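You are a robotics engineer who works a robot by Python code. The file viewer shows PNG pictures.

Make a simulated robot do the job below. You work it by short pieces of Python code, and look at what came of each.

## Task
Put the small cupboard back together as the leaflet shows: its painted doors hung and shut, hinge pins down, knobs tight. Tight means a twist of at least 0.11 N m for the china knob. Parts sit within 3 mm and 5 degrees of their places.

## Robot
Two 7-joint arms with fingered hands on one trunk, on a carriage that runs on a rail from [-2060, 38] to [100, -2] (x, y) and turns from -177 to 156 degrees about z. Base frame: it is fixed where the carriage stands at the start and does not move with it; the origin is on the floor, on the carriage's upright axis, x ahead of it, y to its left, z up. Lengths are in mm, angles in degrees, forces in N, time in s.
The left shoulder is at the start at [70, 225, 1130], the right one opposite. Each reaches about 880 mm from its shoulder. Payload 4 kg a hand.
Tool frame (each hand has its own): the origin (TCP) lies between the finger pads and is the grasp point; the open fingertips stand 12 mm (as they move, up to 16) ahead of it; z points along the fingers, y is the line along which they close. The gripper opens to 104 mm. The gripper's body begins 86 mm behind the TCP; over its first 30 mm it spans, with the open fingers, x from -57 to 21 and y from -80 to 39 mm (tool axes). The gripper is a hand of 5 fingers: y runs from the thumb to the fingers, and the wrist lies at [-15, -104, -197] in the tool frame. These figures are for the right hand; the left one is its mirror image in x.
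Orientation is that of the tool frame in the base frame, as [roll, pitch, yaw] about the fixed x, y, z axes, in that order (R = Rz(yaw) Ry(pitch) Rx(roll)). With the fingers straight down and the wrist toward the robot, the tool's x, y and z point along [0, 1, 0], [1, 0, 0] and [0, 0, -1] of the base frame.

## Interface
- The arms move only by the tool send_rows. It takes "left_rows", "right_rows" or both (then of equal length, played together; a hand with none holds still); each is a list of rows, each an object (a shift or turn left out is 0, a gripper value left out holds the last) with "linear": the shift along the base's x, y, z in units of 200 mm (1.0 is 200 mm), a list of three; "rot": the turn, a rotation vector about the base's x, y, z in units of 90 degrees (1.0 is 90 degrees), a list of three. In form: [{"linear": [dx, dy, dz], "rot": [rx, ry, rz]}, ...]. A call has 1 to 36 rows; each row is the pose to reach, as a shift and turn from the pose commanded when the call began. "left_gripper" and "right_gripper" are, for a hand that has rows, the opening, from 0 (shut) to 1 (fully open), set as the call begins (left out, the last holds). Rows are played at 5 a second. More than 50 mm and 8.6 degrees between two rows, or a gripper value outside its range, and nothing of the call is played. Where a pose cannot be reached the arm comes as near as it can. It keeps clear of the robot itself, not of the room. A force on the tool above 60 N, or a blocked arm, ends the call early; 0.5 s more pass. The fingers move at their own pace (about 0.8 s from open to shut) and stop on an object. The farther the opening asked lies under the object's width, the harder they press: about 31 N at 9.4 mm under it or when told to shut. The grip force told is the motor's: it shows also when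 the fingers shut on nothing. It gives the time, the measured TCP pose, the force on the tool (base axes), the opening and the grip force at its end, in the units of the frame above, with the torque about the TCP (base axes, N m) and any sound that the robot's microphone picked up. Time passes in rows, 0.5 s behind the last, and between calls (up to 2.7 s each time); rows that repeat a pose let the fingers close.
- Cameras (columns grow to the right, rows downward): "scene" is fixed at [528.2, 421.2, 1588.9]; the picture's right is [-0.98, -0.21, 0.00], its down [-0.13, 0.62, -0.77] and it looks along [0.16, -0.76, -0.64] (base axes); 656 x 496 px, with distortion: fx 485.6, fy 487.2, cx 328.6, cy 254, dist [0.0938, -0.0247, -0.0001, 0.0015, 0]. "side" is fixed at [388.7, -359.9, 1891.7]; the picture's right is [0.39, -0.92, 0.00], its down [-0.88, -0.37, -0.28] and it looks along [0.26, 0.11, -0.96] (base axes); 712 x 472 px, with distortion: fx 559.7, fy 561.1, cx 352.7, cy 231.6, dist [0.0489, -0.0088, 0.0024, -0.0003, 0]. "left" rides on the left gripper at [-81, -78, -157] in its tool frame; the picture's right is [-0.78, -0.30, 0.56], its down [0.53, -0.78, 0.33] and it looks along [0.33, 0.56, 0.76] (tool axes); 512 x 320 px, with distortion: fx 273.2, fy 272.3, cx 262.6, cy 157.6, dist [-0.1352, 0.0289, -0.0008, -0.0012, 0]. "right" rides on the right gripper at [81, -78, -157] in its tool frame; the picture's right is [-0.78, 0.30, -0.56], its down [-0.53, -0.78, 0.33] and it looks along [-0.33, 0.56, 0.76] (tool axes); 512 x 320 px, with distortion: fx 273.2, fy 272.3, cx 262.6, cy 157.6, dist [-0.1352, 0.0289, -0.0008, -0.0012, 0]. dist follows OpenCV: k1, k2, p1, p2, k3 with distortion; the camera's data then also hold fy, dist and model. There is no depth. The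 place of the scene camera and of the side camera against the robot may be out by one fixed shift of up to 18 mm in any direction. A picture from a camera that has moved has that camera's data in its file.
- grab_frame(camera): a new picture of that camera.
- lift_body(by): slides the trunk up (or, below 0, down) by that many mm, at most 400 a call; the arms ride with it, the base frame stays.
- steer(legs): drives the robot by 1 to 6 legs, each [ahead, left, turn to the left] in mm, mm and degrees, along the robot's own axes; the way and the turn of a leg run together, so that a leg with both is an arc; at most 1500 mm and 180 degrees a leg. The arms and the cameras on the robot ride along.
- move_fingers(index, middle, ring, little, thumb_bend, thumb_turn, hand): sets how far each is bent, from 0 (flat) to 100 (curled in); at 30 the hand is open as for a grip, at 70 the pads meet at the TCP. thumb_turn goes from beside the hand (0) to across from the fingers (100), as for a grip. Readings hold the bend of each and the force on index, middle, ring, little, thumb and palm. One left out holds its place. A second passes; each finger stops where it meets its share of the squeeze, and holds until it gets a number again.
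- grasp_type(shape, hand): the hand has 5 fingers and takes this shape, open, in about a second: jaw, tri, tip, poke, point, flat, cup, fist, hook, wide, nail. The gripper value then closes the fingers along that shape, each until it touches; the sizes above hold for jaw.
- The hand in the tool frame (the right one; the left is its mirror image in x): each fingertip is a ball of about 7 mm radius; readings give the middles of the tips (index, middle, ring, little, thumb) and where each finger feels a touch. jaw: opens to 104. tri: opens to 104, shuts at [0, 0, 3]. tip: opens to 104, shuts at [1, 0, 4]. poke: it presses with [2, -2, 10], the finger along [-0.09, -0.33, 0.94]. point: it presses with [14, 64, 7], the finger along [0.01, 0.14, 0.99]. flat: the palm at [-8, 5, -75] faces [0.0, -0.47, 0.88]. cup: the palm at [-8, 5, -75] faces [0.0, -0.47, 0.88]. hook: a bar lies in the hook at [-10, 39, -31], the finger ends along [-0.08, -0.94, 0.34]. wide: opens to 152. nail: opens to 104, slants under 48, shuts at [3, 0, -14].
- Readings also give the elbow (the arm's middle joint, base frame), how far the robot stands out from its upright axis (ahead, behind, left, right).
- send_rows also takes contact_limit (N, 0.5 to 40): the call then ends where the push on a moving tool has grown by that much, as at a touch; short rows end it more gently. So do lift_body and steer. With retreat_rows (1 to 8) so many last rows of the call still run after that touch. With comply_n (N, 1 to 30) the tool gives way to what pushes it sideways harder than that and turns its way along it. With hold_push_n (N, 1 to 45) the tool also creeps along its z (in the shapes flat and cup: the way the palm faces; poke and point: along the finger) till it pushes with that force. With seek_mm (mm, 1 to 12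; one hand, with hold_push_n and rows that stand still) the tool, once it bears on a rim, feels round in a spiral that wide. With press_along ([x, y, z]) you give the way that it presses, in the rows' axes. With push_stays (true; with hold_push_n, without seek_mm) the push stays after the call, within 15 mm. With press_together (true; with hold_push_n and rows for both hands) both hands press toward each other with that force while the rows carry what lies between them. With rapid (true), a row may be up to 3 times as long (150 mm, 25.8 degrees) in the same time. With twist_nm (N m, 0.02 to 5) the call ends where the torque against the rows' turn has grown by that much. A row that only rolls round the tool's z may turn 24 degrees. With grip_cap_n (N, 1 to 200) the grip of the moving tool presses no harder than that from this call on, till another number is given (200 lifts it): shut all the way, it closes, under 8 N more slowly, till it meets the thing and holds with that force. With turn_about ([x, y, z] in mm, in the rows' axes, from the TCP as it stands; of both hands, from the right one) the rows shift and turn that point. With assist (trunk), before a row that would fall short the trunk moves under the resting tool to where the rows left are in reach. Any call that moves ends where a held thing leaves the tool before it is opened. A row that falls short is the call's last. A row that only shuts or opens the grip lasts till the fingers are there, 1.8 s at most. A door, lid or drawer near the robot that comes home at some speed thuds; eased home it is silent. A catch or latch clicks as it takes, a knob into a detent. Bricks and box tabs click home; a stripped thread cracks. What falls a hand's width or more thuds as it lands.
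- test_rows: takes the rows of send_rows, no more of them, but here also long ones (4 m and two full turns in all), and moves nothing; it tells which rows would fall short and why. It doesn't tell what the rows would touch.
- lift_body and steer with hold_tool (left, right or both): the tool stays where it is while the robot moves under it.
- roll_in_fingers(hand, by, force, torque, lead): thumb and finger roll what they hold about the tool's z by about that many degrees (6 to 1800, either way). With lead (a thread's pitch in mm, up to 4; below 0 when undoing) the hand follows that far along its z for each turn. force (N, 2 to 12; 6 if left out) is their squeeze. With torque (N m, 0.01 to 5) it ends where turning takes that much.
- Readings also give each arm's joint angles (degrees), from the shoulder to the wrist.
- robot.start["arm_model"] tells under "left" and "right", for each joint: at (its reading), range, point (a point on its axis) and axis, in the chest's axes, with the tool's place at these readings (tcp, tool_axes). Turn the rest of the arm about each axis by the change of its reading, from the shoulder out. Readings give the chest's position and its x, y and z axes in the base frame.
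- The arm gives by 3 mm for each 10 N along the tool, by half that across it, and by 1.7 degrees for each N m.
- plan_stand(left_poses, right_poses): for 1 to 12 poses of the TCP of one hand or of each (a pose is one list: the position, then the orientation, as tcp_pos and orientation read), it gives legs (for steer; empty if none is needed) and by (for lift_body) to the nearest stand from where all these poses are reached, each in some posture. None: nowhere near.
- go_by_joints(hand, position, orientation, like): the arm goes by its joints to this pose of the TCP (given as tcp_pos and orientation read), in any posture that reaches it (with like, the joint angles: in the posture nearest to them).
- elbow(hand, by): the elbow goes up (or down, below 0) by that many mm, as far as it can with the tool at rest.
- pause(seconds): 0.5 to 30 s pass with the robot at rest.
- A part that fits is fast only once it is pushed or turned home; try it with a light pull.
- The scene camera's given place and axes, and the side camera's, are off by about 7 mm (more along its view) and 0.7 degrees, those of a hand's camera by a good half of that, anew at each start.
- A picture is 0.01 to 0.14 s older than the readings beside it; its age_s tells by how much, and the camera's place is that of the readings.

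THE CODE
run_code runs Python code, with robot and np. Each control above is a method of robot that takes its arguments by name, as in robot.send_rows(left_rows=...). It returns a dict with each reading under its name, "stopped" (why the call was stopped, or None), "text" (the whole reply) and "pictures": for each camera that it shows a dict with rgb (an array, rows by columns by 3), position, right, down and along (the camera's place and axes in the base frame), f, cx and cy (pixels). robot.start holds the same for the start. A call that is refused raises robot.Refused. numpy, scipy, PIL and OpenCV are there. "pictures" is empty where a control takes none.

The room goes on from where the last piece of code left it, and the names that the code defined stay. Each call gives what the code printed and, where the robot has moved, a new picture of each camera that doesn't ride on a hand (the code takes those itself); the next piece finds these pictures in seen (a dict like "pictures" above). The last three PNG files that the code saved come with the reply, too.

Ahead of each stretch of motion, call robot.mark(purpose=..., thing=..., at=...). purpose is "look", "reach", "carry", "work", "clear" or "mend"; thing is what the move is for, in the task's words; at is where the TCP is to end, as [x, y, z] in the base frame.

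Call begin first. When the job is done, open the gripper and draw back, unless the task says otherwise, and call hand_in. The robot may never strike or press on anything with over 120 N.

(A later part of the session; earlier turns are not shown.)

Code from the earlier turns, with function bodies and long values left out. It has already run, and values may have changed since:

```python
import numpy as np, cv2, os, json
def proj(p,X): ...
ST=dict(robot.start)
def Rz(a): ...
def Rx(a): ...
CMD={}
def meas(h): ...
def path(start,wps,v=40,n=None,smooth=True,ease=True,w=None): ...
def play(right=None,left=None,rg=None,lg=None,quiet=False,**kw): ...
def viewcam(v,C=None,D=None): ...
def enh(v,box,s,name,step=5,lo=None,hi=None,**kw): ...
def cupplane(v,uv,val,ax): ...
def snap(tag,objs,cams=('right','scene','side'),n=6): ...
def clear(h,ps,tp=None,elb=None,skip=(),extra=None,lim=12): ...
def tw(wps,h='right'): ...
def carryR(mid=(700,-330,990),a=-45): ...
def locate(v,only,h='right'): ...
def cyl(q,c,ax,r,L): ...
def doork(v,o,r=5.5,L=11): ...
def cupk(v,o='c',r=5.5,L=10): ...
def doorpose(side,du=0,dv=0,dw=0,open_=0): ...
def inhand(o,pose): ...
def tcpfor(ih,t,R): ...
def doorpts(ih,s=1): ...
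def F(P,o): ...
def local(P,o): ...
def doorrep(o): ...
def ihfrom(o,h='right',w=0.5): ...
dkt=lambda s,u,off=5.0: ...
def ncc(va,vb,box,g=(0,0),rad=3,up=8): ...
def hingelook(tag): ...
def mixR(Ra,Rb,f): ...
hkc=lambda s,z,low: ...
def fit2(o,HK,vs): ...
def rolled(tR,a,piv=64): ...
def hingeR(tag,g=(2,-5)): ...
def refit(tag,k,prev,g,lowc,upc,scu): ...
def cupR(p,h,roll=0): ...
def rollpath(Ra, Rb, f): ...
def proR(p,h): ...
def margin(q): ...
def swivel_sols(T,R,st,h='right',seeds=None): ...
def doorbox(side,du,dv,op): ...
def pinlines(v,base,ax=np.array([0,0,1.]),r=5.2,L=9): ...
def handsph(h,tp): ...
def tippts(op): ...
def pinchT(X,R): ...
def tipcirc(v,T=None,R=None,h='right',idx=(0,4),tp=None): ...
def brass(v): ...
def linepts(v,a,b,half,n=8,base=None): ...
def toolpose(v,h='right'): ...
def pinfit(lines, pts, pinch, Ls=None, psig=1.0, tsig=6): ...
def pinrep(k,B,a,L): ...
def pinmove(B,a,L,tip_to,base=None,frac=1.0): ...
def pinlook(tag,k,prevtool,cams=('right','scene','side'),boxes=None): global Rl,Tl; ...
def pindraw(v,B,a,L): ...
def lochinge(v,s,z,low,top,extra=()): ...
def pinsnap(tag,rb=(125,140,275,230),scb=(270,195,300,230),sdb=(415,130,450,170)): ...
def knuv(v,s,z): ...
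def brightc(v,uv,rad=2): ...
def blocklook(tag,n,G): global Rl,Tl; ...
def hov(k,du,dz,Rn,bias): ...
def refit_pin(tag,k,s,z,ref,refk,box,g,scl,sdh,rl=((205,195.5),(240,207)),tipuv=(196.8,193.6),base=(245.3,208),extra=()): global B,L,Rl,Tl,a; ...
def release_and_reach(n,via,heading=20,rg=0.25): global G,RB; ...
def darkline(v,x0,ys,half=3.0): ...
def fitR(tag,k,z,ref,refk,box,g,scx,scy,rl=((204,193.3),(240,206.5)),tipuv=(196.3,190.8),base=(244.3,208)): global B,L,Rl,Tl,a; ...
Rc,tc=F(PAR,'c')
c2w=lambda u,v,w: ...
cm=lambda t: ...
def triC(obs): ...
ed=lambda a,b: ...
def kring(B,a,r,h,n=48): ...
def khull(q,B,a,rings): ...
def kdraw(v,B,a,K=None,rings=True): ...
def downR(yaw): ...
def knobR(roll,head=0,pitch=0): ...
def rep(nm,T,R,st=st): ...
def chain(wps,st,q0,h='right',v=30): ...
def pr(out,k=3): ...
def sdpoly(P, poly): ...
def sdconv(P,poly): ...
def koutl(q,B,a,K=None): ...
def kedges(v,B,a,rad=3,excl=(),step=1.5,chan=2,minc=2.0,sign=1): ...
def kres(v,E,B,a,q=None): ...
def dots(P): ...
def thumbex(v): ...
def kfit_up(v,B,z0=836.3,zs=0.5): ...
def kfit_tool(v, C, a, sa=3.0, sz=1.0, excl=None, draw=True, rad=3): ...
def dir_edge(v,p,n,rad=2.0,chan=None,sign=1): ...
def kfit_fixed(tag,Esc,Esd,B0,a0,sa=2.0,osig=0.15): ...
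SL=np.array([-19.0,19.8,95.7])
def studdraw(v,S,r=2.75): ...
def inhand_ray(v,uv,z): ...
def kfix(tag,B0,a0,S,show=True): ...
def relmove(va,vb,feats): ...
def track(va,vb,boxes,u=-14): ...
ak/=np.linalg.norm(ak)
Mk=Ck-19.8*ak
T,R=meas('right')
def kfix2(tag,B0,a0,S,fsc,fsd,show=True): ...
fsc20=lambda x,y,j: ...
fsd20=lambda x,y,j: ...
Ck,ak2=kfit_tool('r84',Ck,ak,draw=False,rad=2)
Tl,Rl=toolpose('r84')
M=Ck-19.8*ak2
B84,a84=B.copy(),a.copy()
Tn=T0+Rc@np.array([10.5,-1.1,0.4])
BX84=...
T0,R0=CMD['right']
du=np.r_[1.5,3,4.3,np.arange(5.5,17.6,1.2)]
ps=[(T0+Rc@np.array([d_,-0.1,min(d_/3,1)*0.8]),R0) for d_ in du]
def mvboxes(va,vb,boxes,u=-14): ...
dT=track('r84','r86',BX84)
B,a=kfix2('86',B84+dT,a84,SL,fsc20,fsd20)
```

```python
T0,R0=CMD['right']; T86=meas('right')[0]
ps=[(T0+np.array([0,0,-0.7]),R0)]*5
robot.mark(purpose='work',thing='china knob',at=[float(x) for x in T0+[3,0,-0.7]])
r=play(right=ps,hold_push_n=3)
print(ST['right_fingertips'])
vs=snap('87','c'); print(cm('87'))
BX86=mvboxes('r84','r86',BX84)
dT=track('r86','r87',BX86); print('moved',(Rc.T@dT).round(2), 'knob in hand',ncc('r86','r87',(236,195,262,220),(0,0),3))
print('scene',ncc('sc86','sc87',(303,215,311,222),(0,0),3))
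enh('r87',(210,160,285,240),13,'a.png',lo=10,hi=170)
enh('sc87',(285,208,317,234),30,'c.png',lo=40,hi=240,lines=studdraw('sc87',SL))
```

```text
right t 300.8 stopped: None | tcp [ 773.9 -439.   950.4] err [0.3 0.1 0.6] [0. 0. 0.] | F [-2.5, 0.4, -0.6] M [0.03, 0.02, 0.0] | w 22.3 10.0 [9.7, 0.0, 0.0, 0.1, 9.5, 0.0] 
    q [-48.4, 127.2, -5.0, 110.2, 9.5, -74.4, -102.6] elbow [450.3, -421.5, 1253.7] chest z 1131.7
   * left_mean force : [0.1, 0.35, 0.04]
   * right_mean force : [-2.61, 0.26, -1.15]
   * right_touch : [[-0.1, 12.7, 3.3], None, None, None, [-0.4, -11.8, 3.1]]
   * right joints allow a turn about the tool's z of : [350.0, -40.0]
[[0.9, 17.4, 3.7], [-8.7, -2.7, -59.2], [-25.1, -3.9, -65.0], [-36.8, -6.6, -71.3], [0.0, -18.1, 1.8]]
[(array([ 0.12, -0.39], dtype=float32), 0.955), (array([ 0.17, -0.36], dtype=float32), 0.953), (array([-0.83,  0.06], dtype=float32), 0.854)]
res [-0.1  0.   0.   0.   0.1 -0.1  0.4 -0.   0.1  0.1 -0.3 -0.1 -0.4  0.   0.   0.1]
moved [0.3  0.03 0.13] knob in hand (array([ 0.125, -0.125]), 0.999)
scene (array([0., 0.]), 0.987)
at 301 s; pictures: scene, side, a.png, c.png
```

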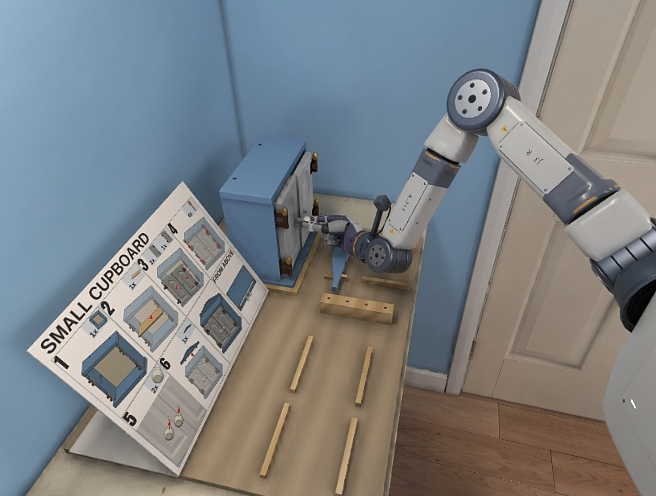

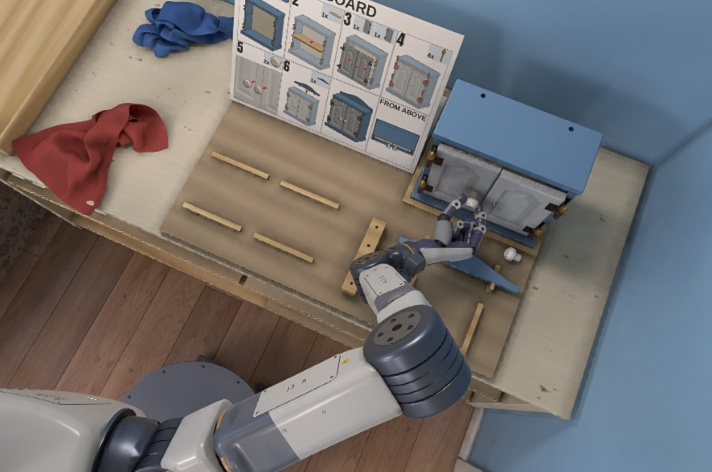

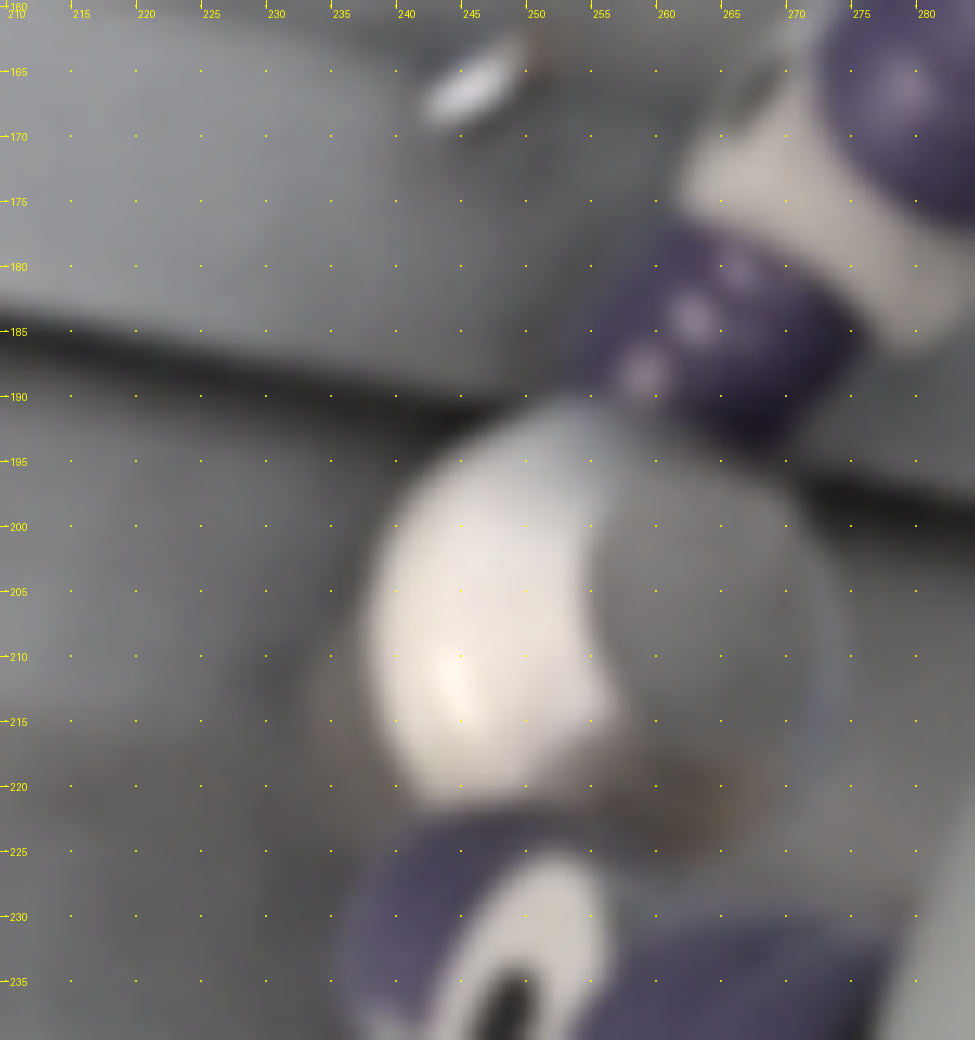

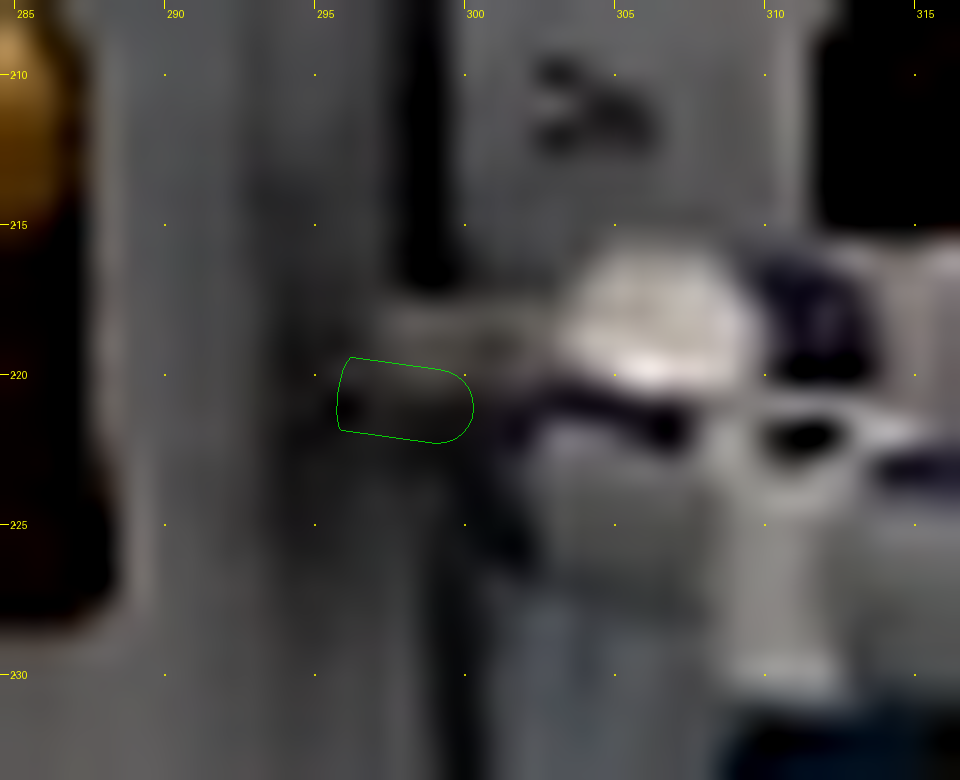

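```python
def turnrows(deg,n,shift=(0,0,0),base=None,C=None):
    T0,R0=base or CMD['right']; C=np.r_[Ck[:2],0] if C is None else C; out=[]
    for i in range(1,n+1):
        R=R0@Rz(deg*i/n); out.append((T0+R0@C-R@C+Rc@np.array(shift,float)*i/n,R))
    return out
def rollof(R=None):
    R=meas('right')[1] if R is None else R; y=Rc.T@R[:,1]; return np.degrees(np.arctan2(-y[2],-y[1]))
ps=turnrows(50,6,(0,0,-0.8))
robot.mark(purpose='work',thing='china knob',at=[float(x) for x in ps[-1][0]])
r=play(right=ps,hold_push_n=2.5,twist_nm=0.16)
print(ST['right_fingertips'],'roll',rollof())
vs=snap('88','c'); print(cm('88'))
enh('r88',(200,150,295,250),10,'a.png',lo=10,hi=170)
enh('sc88',(285,208,317,234),30,'c.png',lo=40,hi=240,lines=studdraw('sc88',SL)+koutl(viewcam('sc88'),c2w(-15.2,19.7,96),-Rc[:,0]))
enh('sd88',(456,180,490,213),26,'b.png',lo=20,hi=230,lines=koutl(viewcam('sd88'),c2w(-15.2,19.7,96),-Rc[:,0]))
```

```text
right t 302.7 stopped: None | tcp [ 774.6 -436.3  949.4] err [ 0.7  1.9 -0.4] [-0.  -0.   0.1] | F [-2.7, 0.3, -0.8] M [-0.02, 0.0, 0.03] | w 21.6 10.1 [9.8, 0.0, 0.1, 0.1, 8.8, 0.0] 
    q [-16.7, 112.7, -18.2, 110.6, 18.0, -36.7, -91.6] elbow [358.0, -495.1, 1247.6] chest z 1131.7
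   * right_touch : [[0.7, 13.2, 3.6], None, None, None, [0.9, -12.4, 3.3]]
   * right joints allow a turn about the tool's z of : [300.0, -90.0]
[[0.9, 17.4, 3.7], [-8.7, -2.7, -59.2], [-25.1, -3.9, -65.0], [-36.8, -6.6, -71.3], [0.9, -17.7, 3.7]] roll 70.40012280083216
[(array([ 0.13, -0.39], dtype=float32), 0.953), (array([ 0.16, -0.37], dtype=float32), 0.947), (array([-0.74,  0.03], dtype=float32), 0.903)]
at 303 s; pictures: scene, side, a.png, c.png, b.png
```

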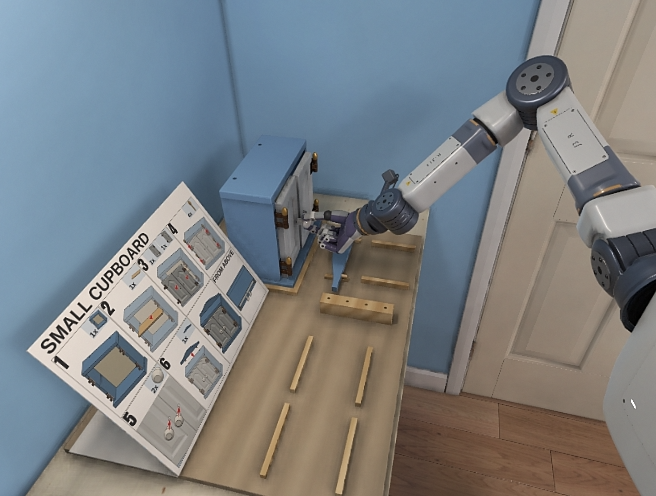

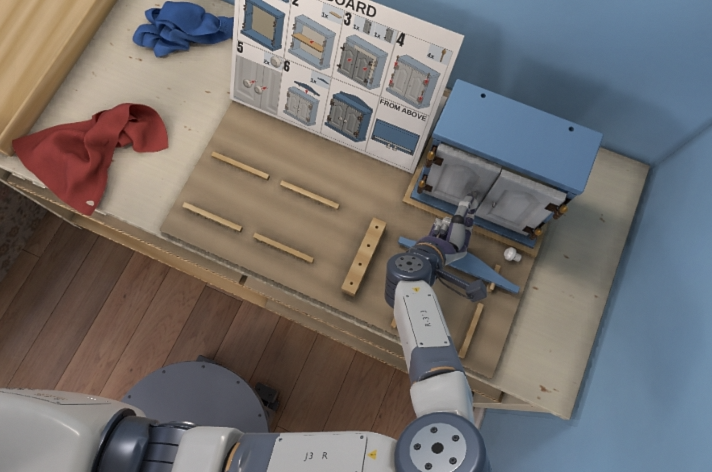

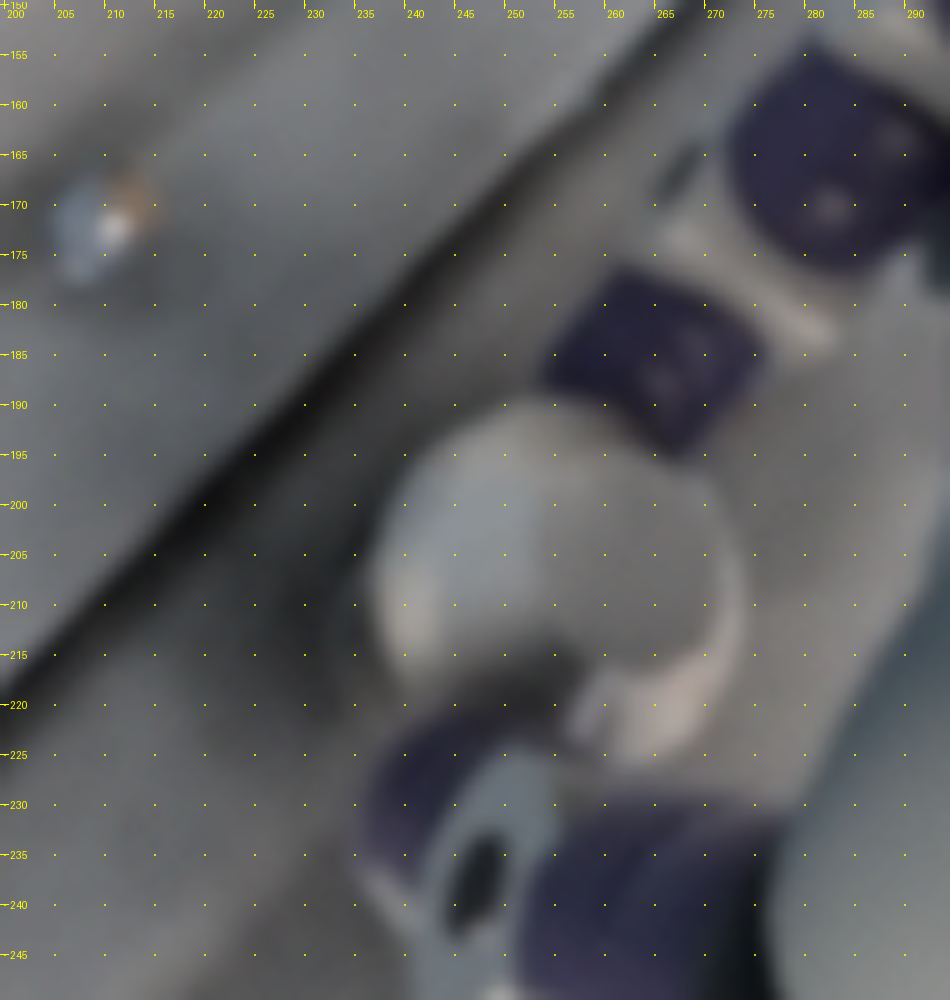

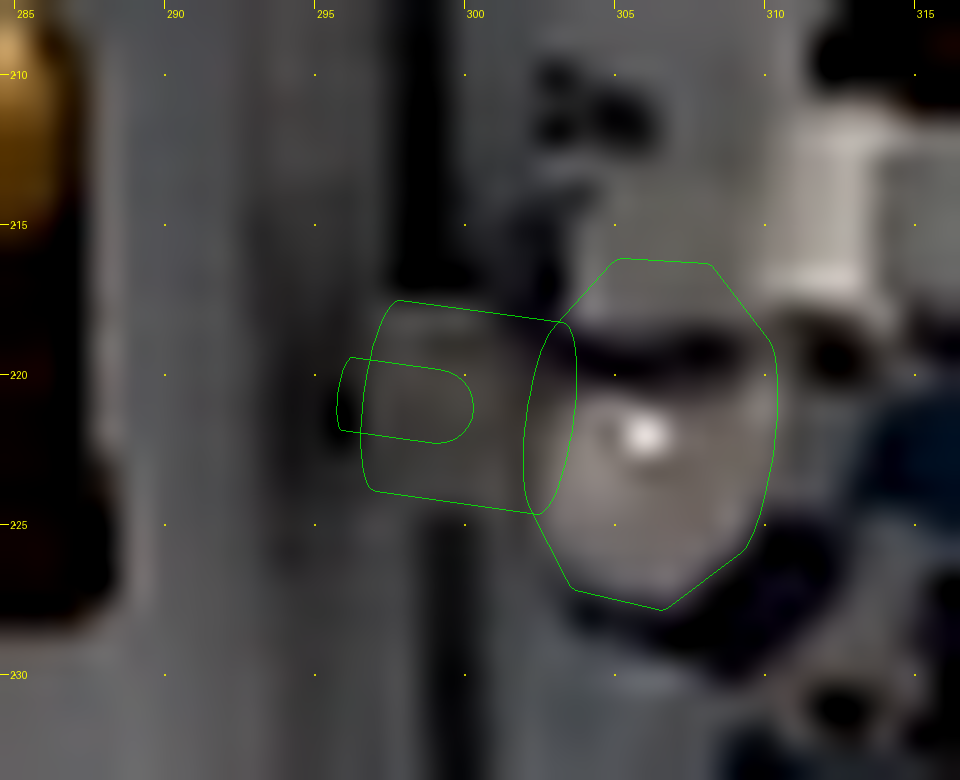

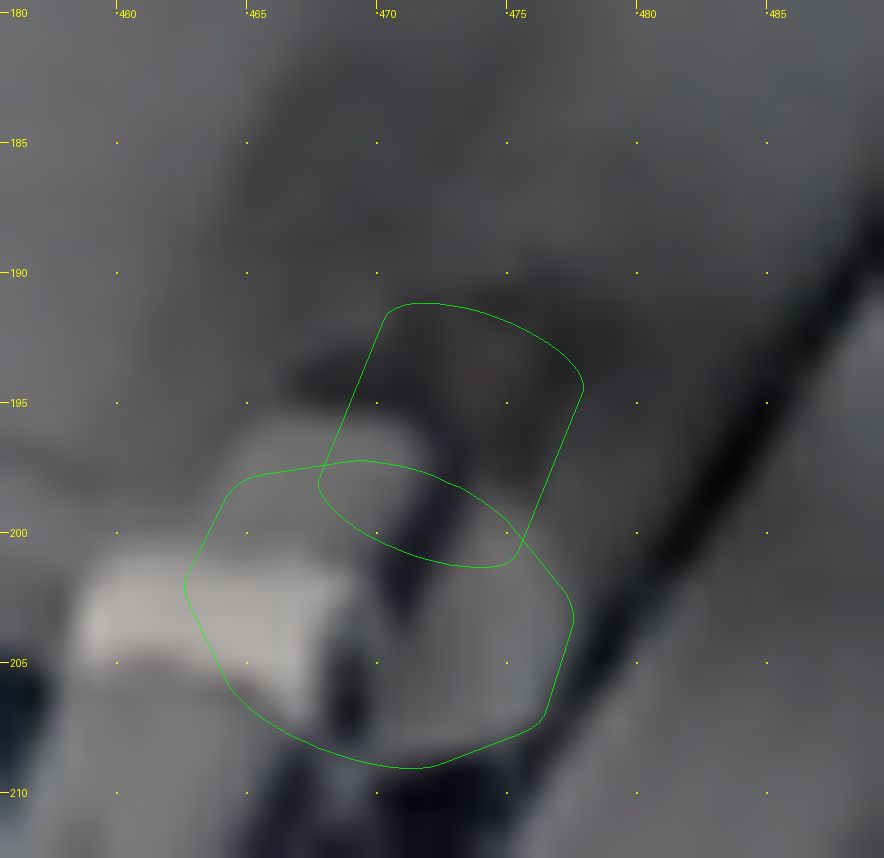

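```python
ps=turnrows(88,11,(0,0,-0.8))
print(tw(ps),clear('right',ps,skip=('studL',),lim=14))
robot.mark(purpose='work',thing='china knob',at=[float(x) for x in ps[-1][0]])
r=play(right=ps,hold_push_n=2.5,twist_nm=0.16)
print(ST['right_fingertips'],'roll',rollof())
vs=snap('89','c'); print(cm('89'))
enh('r89',(200,150,295,250),10,'a.png',lo=10,hi=170)
enh('sc89',(285,208,317,234),30,'c.png',lo=40,hi=240,lines=studdraw('sc89',SL)+koutl(viewcam('sc89'),c2w(-15.2,19.7,96),-Rc[:,0]))
enh('sd89',(456,180,490,213),26,'b.png',lo=20,hi=230,lines=koutl(viewcam('sd89'),c2w(-15.2,19.7,96),-Rc[:,0]))
```

```text
every row is in reach {'doorL': (13.1, 'idx', 10), 'doorRs': (13.5, 'th', 10)}
right t 305.4 stopped: None | tcp [ 775.5 -438.2  950.9] err [ 0.9 -2.1  1. ] [ 0.1 -0.2 -0. ] | F [-2.6, -0.7, -0.9] M [-0.02, 0.05, 0.03] | w 21.5 10.2 [9.6, 0.0, 0.1, 0.0, 9.8, 0.1] 
    q [17.9, 100.1, -52.6, 90.0, 43.7, 33.6, -61.4] elbow [308.0, -528.1, 1179.8] chest z 1131.7
   * right_touch : [[1.0, 12.8, 4.0], None, None, None, [1.2, -12.3, 3.2]]
   * right joints allow a turn about the tool's z of : [210.0, -170.0]
[[0.9, 17.4, 3.7], [-8.7, -2.7, -59.2], [-25.1, -3.9, -65.0], [-36.8, -6.6, -71.3], [0.9, -17.7, 3.7]] roll 158.50043446473293
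[(array([ 0.14, -0.38], dtype=float32), 0.949), (array([ 0.16, -0.36], dtype=float32), 0.947), (array([-0.67,  0.05], dtype=float32), 0.928)]
at 305 s; pictures: scene, side, a.png, c.png, b.png
```

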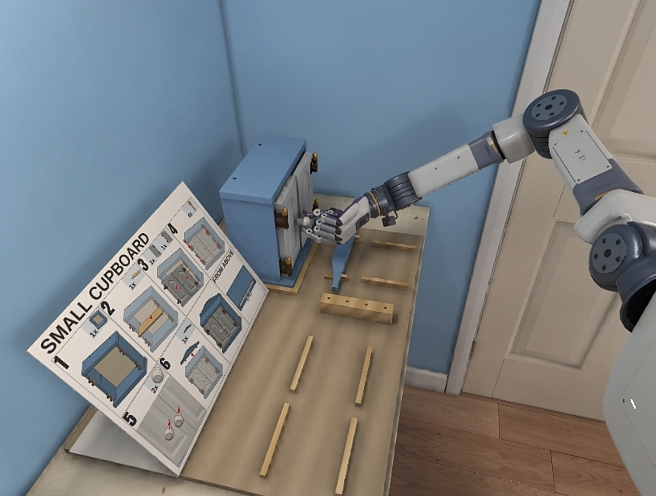

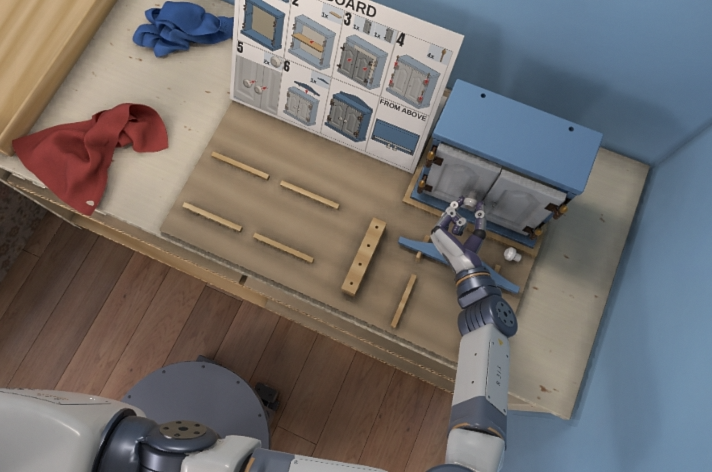

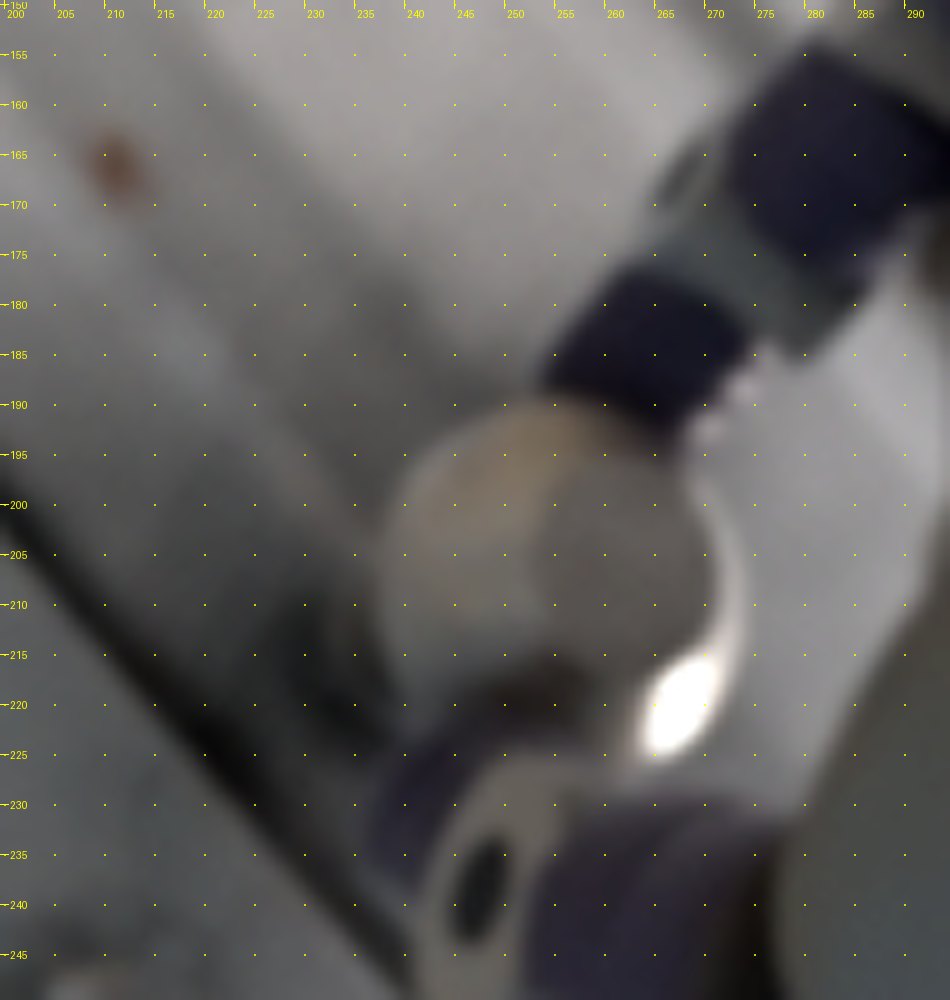

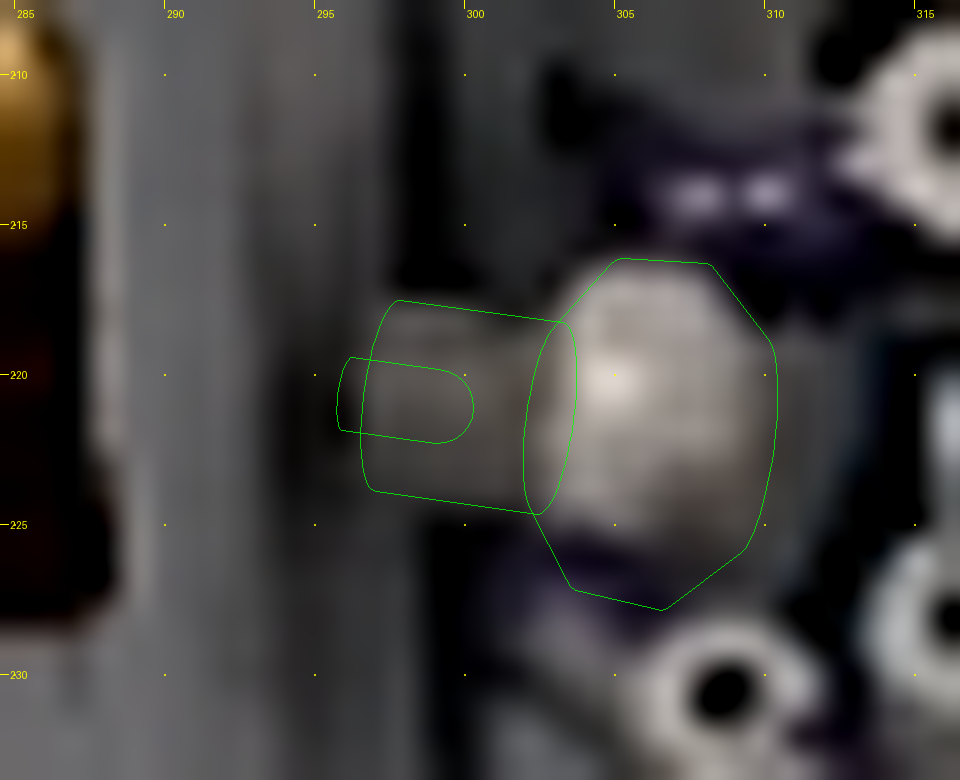

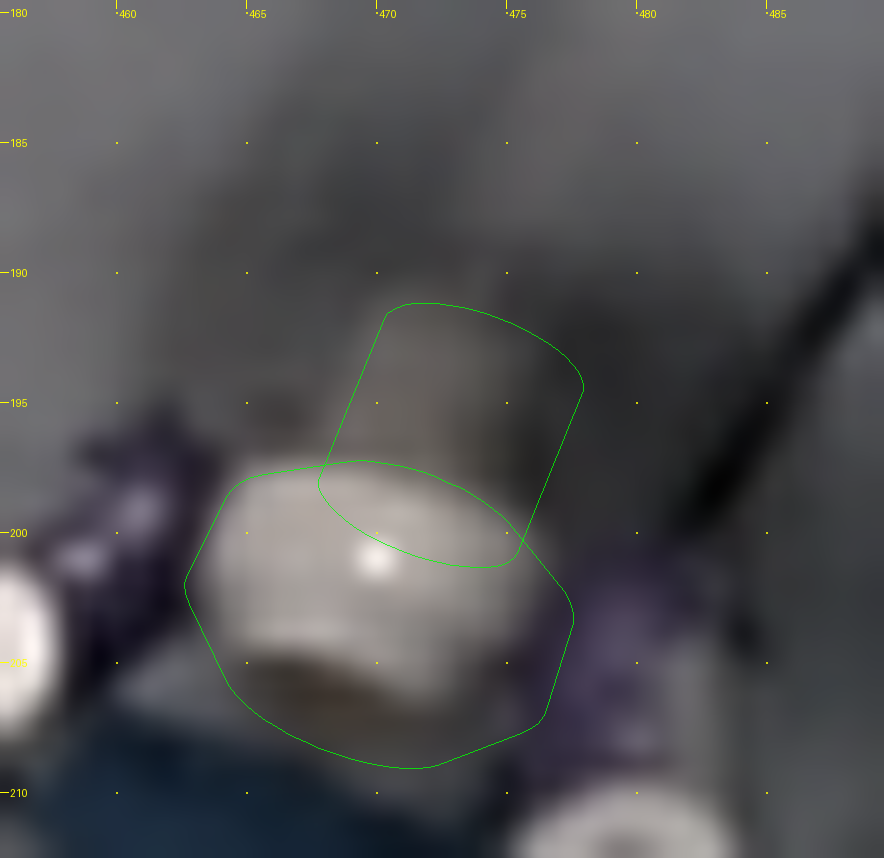

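```python
T0,R0=CMD['right']
ps=[(T0+Rc@np.array([d_,0,0]),R0) for d_ in(-1.5,-3,-4)]
robot.mark(purpose='work',thing='china knob',at=[float(x) for x in ps[-1][0]])
r=play(right=ps,contact_limit=5)
vs=snap('90','c'); print(cm('90'))
print('door edge',ncc('sd89','sd90',(484,156,500,178),(0,0),4),'knob',ncc('sd89','sd90',(462,196,476,208),(0,1),4))
enh('sd89',(450,150,520,215),13,'a.png',lo=20,hi=200)
enh('sd90',(450,150,520,215),13,'b.png',lo=20,hi=200)
enh('sc90',(285,208,317,234),30,'c.png',lo=40,hi=240,lines=studdraw('sc90',SL)+koutl(viewcam('sc90'),c2w(-15.2,19.7,96),-Rc[:,0]))
```

```text
right t 306.2 stopped: None | tcp [ 772.  -436.2  950.7] err [ 0.5  1.9 -0.2] [-0.3  0.1 -0.1] | F [0.9, -1.0, -0.4] M [-0.02, 0.03, 0.0] | w 21.2 10.0 [9.3, 0.0, 0.1, 0.0, 9.5, 0.1] 
    q [18.2, 100.6, -53.5, 90.7, 44.9, 33.7, -62.7] elbow [307.0, -528.3, 1182.5] chest z 1131.7
   * right_touch : [[0.8, 13.6, 4.2], None, None, None, [1.3, -12.8, 3.3]]
   * right joints allow a turn about the tool's z of : [210.0, -180.0]
[(array([ 0.12, -0.38], dtype=float32), 0.949), (array([ 0.19, -0.35], dtype=float32), 0.947), (array([-0.64,  0.03], dtype=float32), 0.931)]
door edge (array([0.375, 0.   ]), 0.946) knob (array([-0.625,  1.125]), 0.975)
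at 306 s; pictures: scene, side, a.png, b.png, c.png
```

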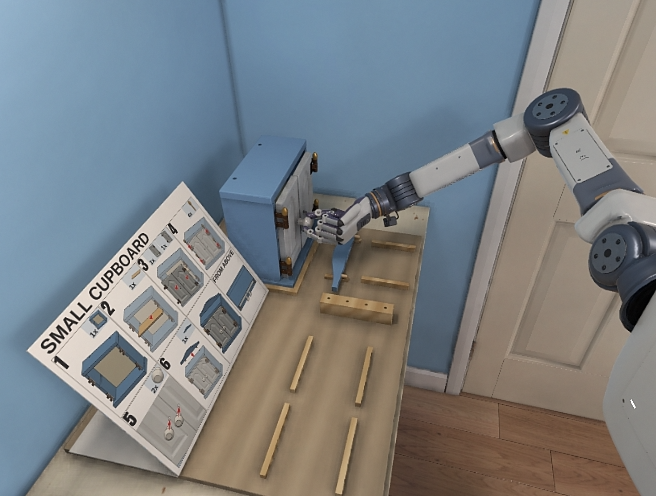

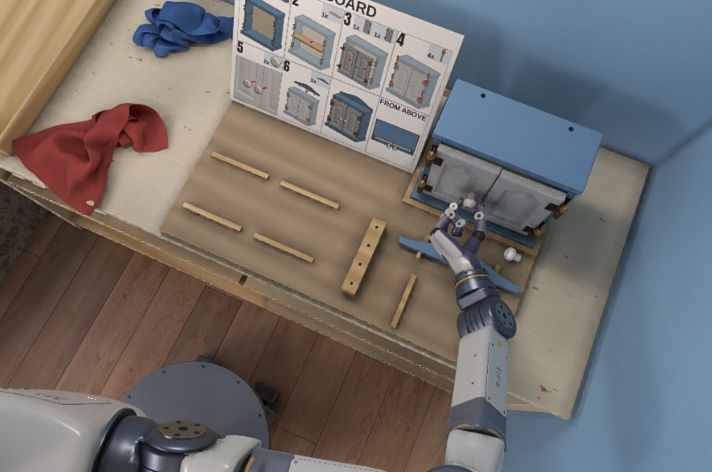

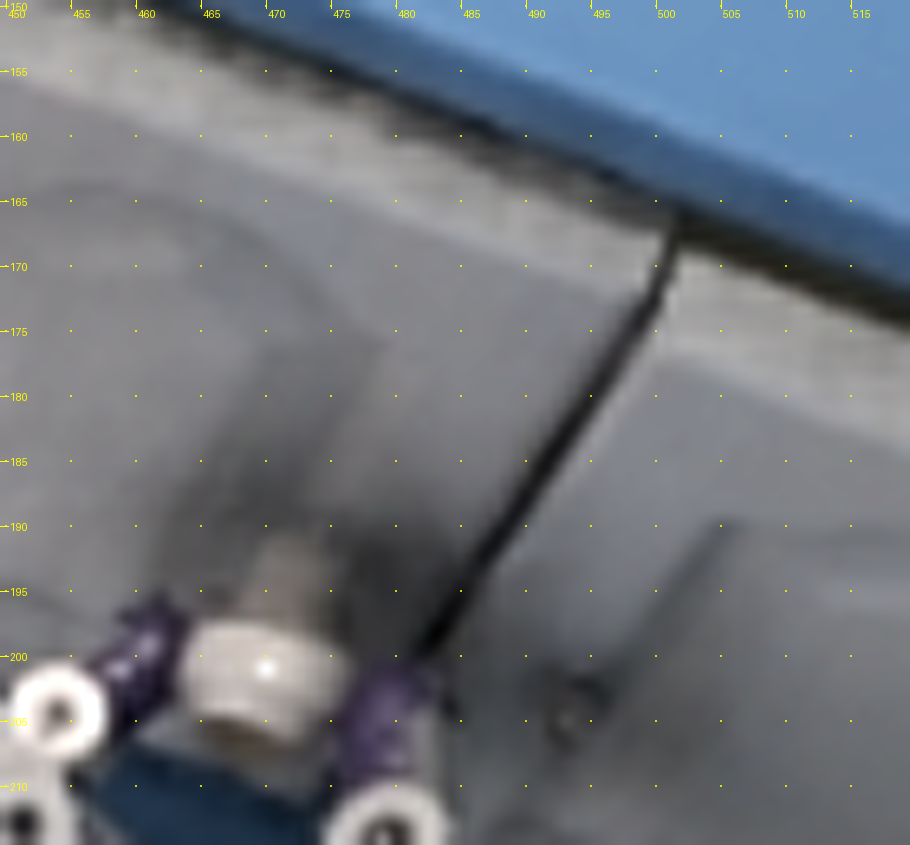

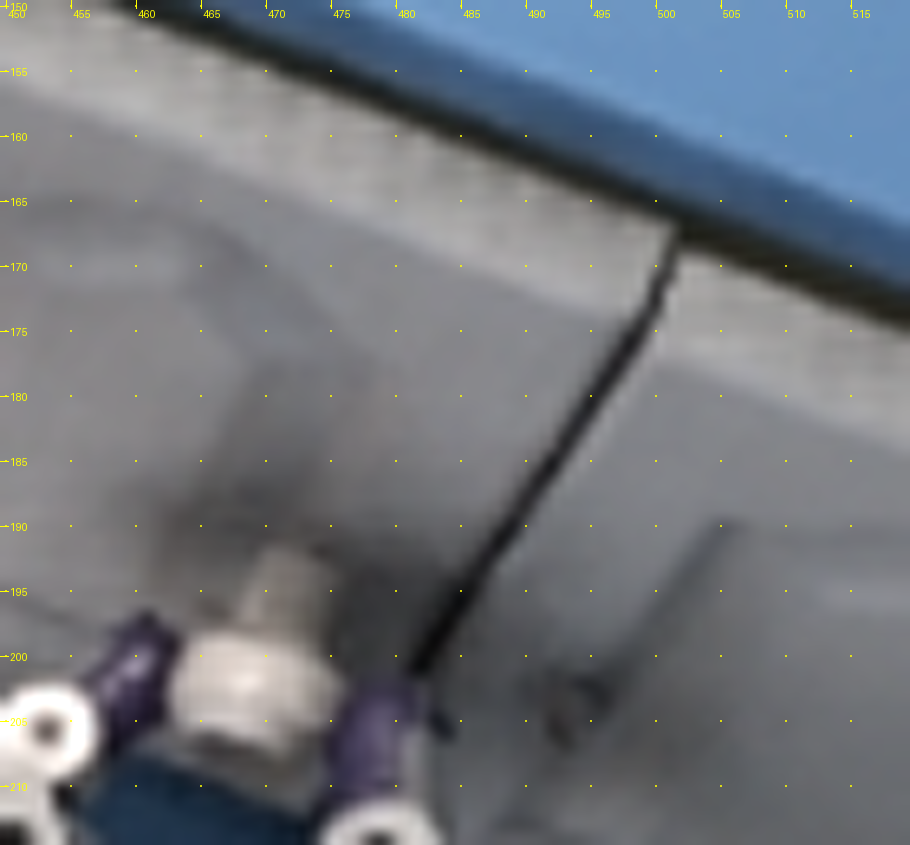

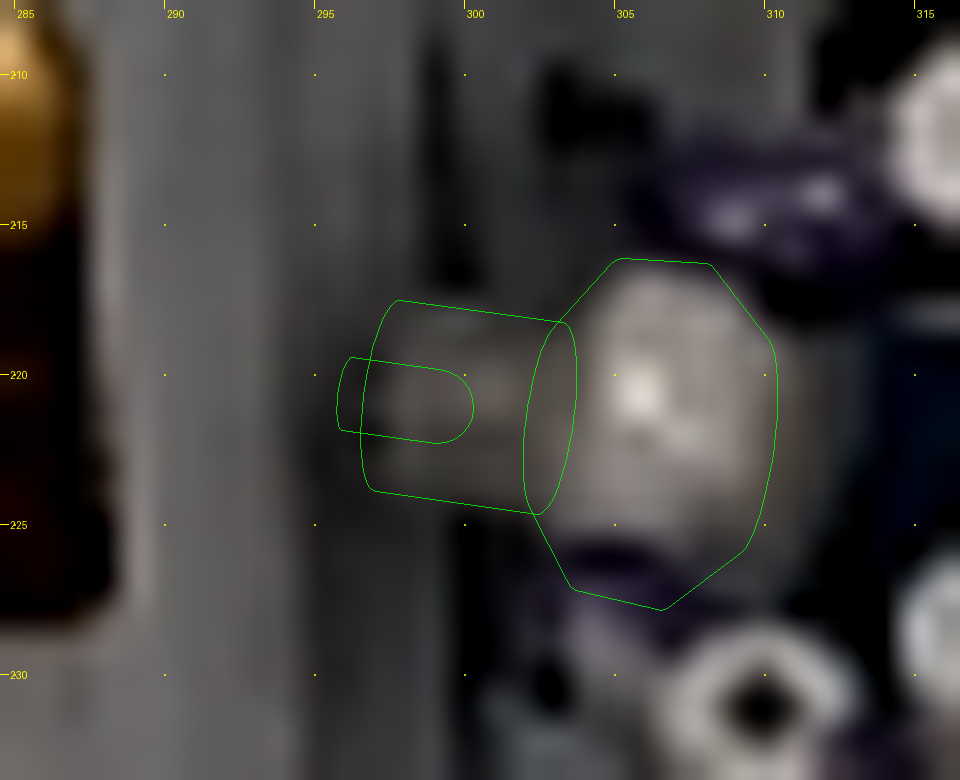

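```python
T0,R0=CMD['right']
ps=[(T0+Rc@np.array([d_,-0.5,0]),R0) for d_ in(1.3,2.4,3.2)]
robot.mark(purpose='work',thing='china knob',at=[float(x) for x in ps[-1][0]])
r=play(right=ps,contact_limit=3)
T0,R0=CMD['right']
ps=[(T0,R0)]*2+[(T0,R0@Rz(-d_)) for d_ in(10,28,44,53)]
r=play(right=ps,rg=0.35)
print(ST['right_fingertips'],'roll',rollof())
vs=snap('91','c'); print(cm('91'))
Tl,Rl=toolpose('r91')
enh('r91',(200,150,295,260),9,'a.png',lo=10,hi=170,lines=koutl(viewcam('r91'),Tl+Rl@np.array([0,0,23.6]),-Rl[:,2]))
enh('sc91',(285,208,317,234),30,'c.png',lo=40,hi=240,lines=studdraw('sc91',SL)+koutl(viewcam('sc91'),c2w(-14.6,19.7,96),-Rc[:,0]))
enh('sd91',(450,150,520,215),13,'b.png',lo=20,hi=200,lines=koutl(viewcam('sd91'),c2w(-14.6,19.7,96),-Rc[:,0]))
```

```text
right t 307.1 stopped: None | tcp [ 775.3 -437.   950.5] err [ 0.6  1.7 -0.4] [-0.2  0.   0. ] | F [-0.8, -1.1, -1.0] M [-0.04, 0.03, 0.04] | w 21.2 9.4 [9.7, 0.1, 0.0, 0.0, 9.2, 0.1] 
    q [17.9, 100.2, -52.7, 90.1, 43.9, 33.6, -61.8] elbow [307.8, -529.8, 1177.3] chest z 1131.7
   * right_touch : [[0.8, 13.0, 4.2], None, None, None, [0.9, -12.0, 2.9]]
   * right joints allow a turn about the tool's z of : [210.0, -180.0]
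right t 309.5 stopped: None | tcp [ 775.  -436.6  950.2] err [ 0.3  2.1 -0.7] [-0.3  0.1  0.2] | F [0.0, 0.8, 0.4] M [0.02, 0.02, -0.01] | w 36.4 0.0 [0.1, 0.0, 0.1, 0.0, 0.1, 0.1] 
    q [1.9, 109.1, -34.3, 104.3, 20.9, -6.9, -73.8] elbow [318.9, -512.5, 1233.0] chest z 1131.7
   * right joints allow a turn about the tool's z of : [260.0, -120.0]
[[-0.5, 25.8, 4.1], [-9.8, -3.9, -46.2], [-25.0, -7.2, -55.4], [-35.7, -8.8, -62.2], [0.6, -26.4, 3.2]] roll 105.20018480940475
[(array([ 0.14, -0.38], dtype=float32), 0.949), (array([ 0.21, -0.35], dtype=float32), 0.941), (array([-0.71,  0.04], dtype=float32), 0.909)]
at 309 s; pictures: scene, side, a.png, c.png, b.png
```

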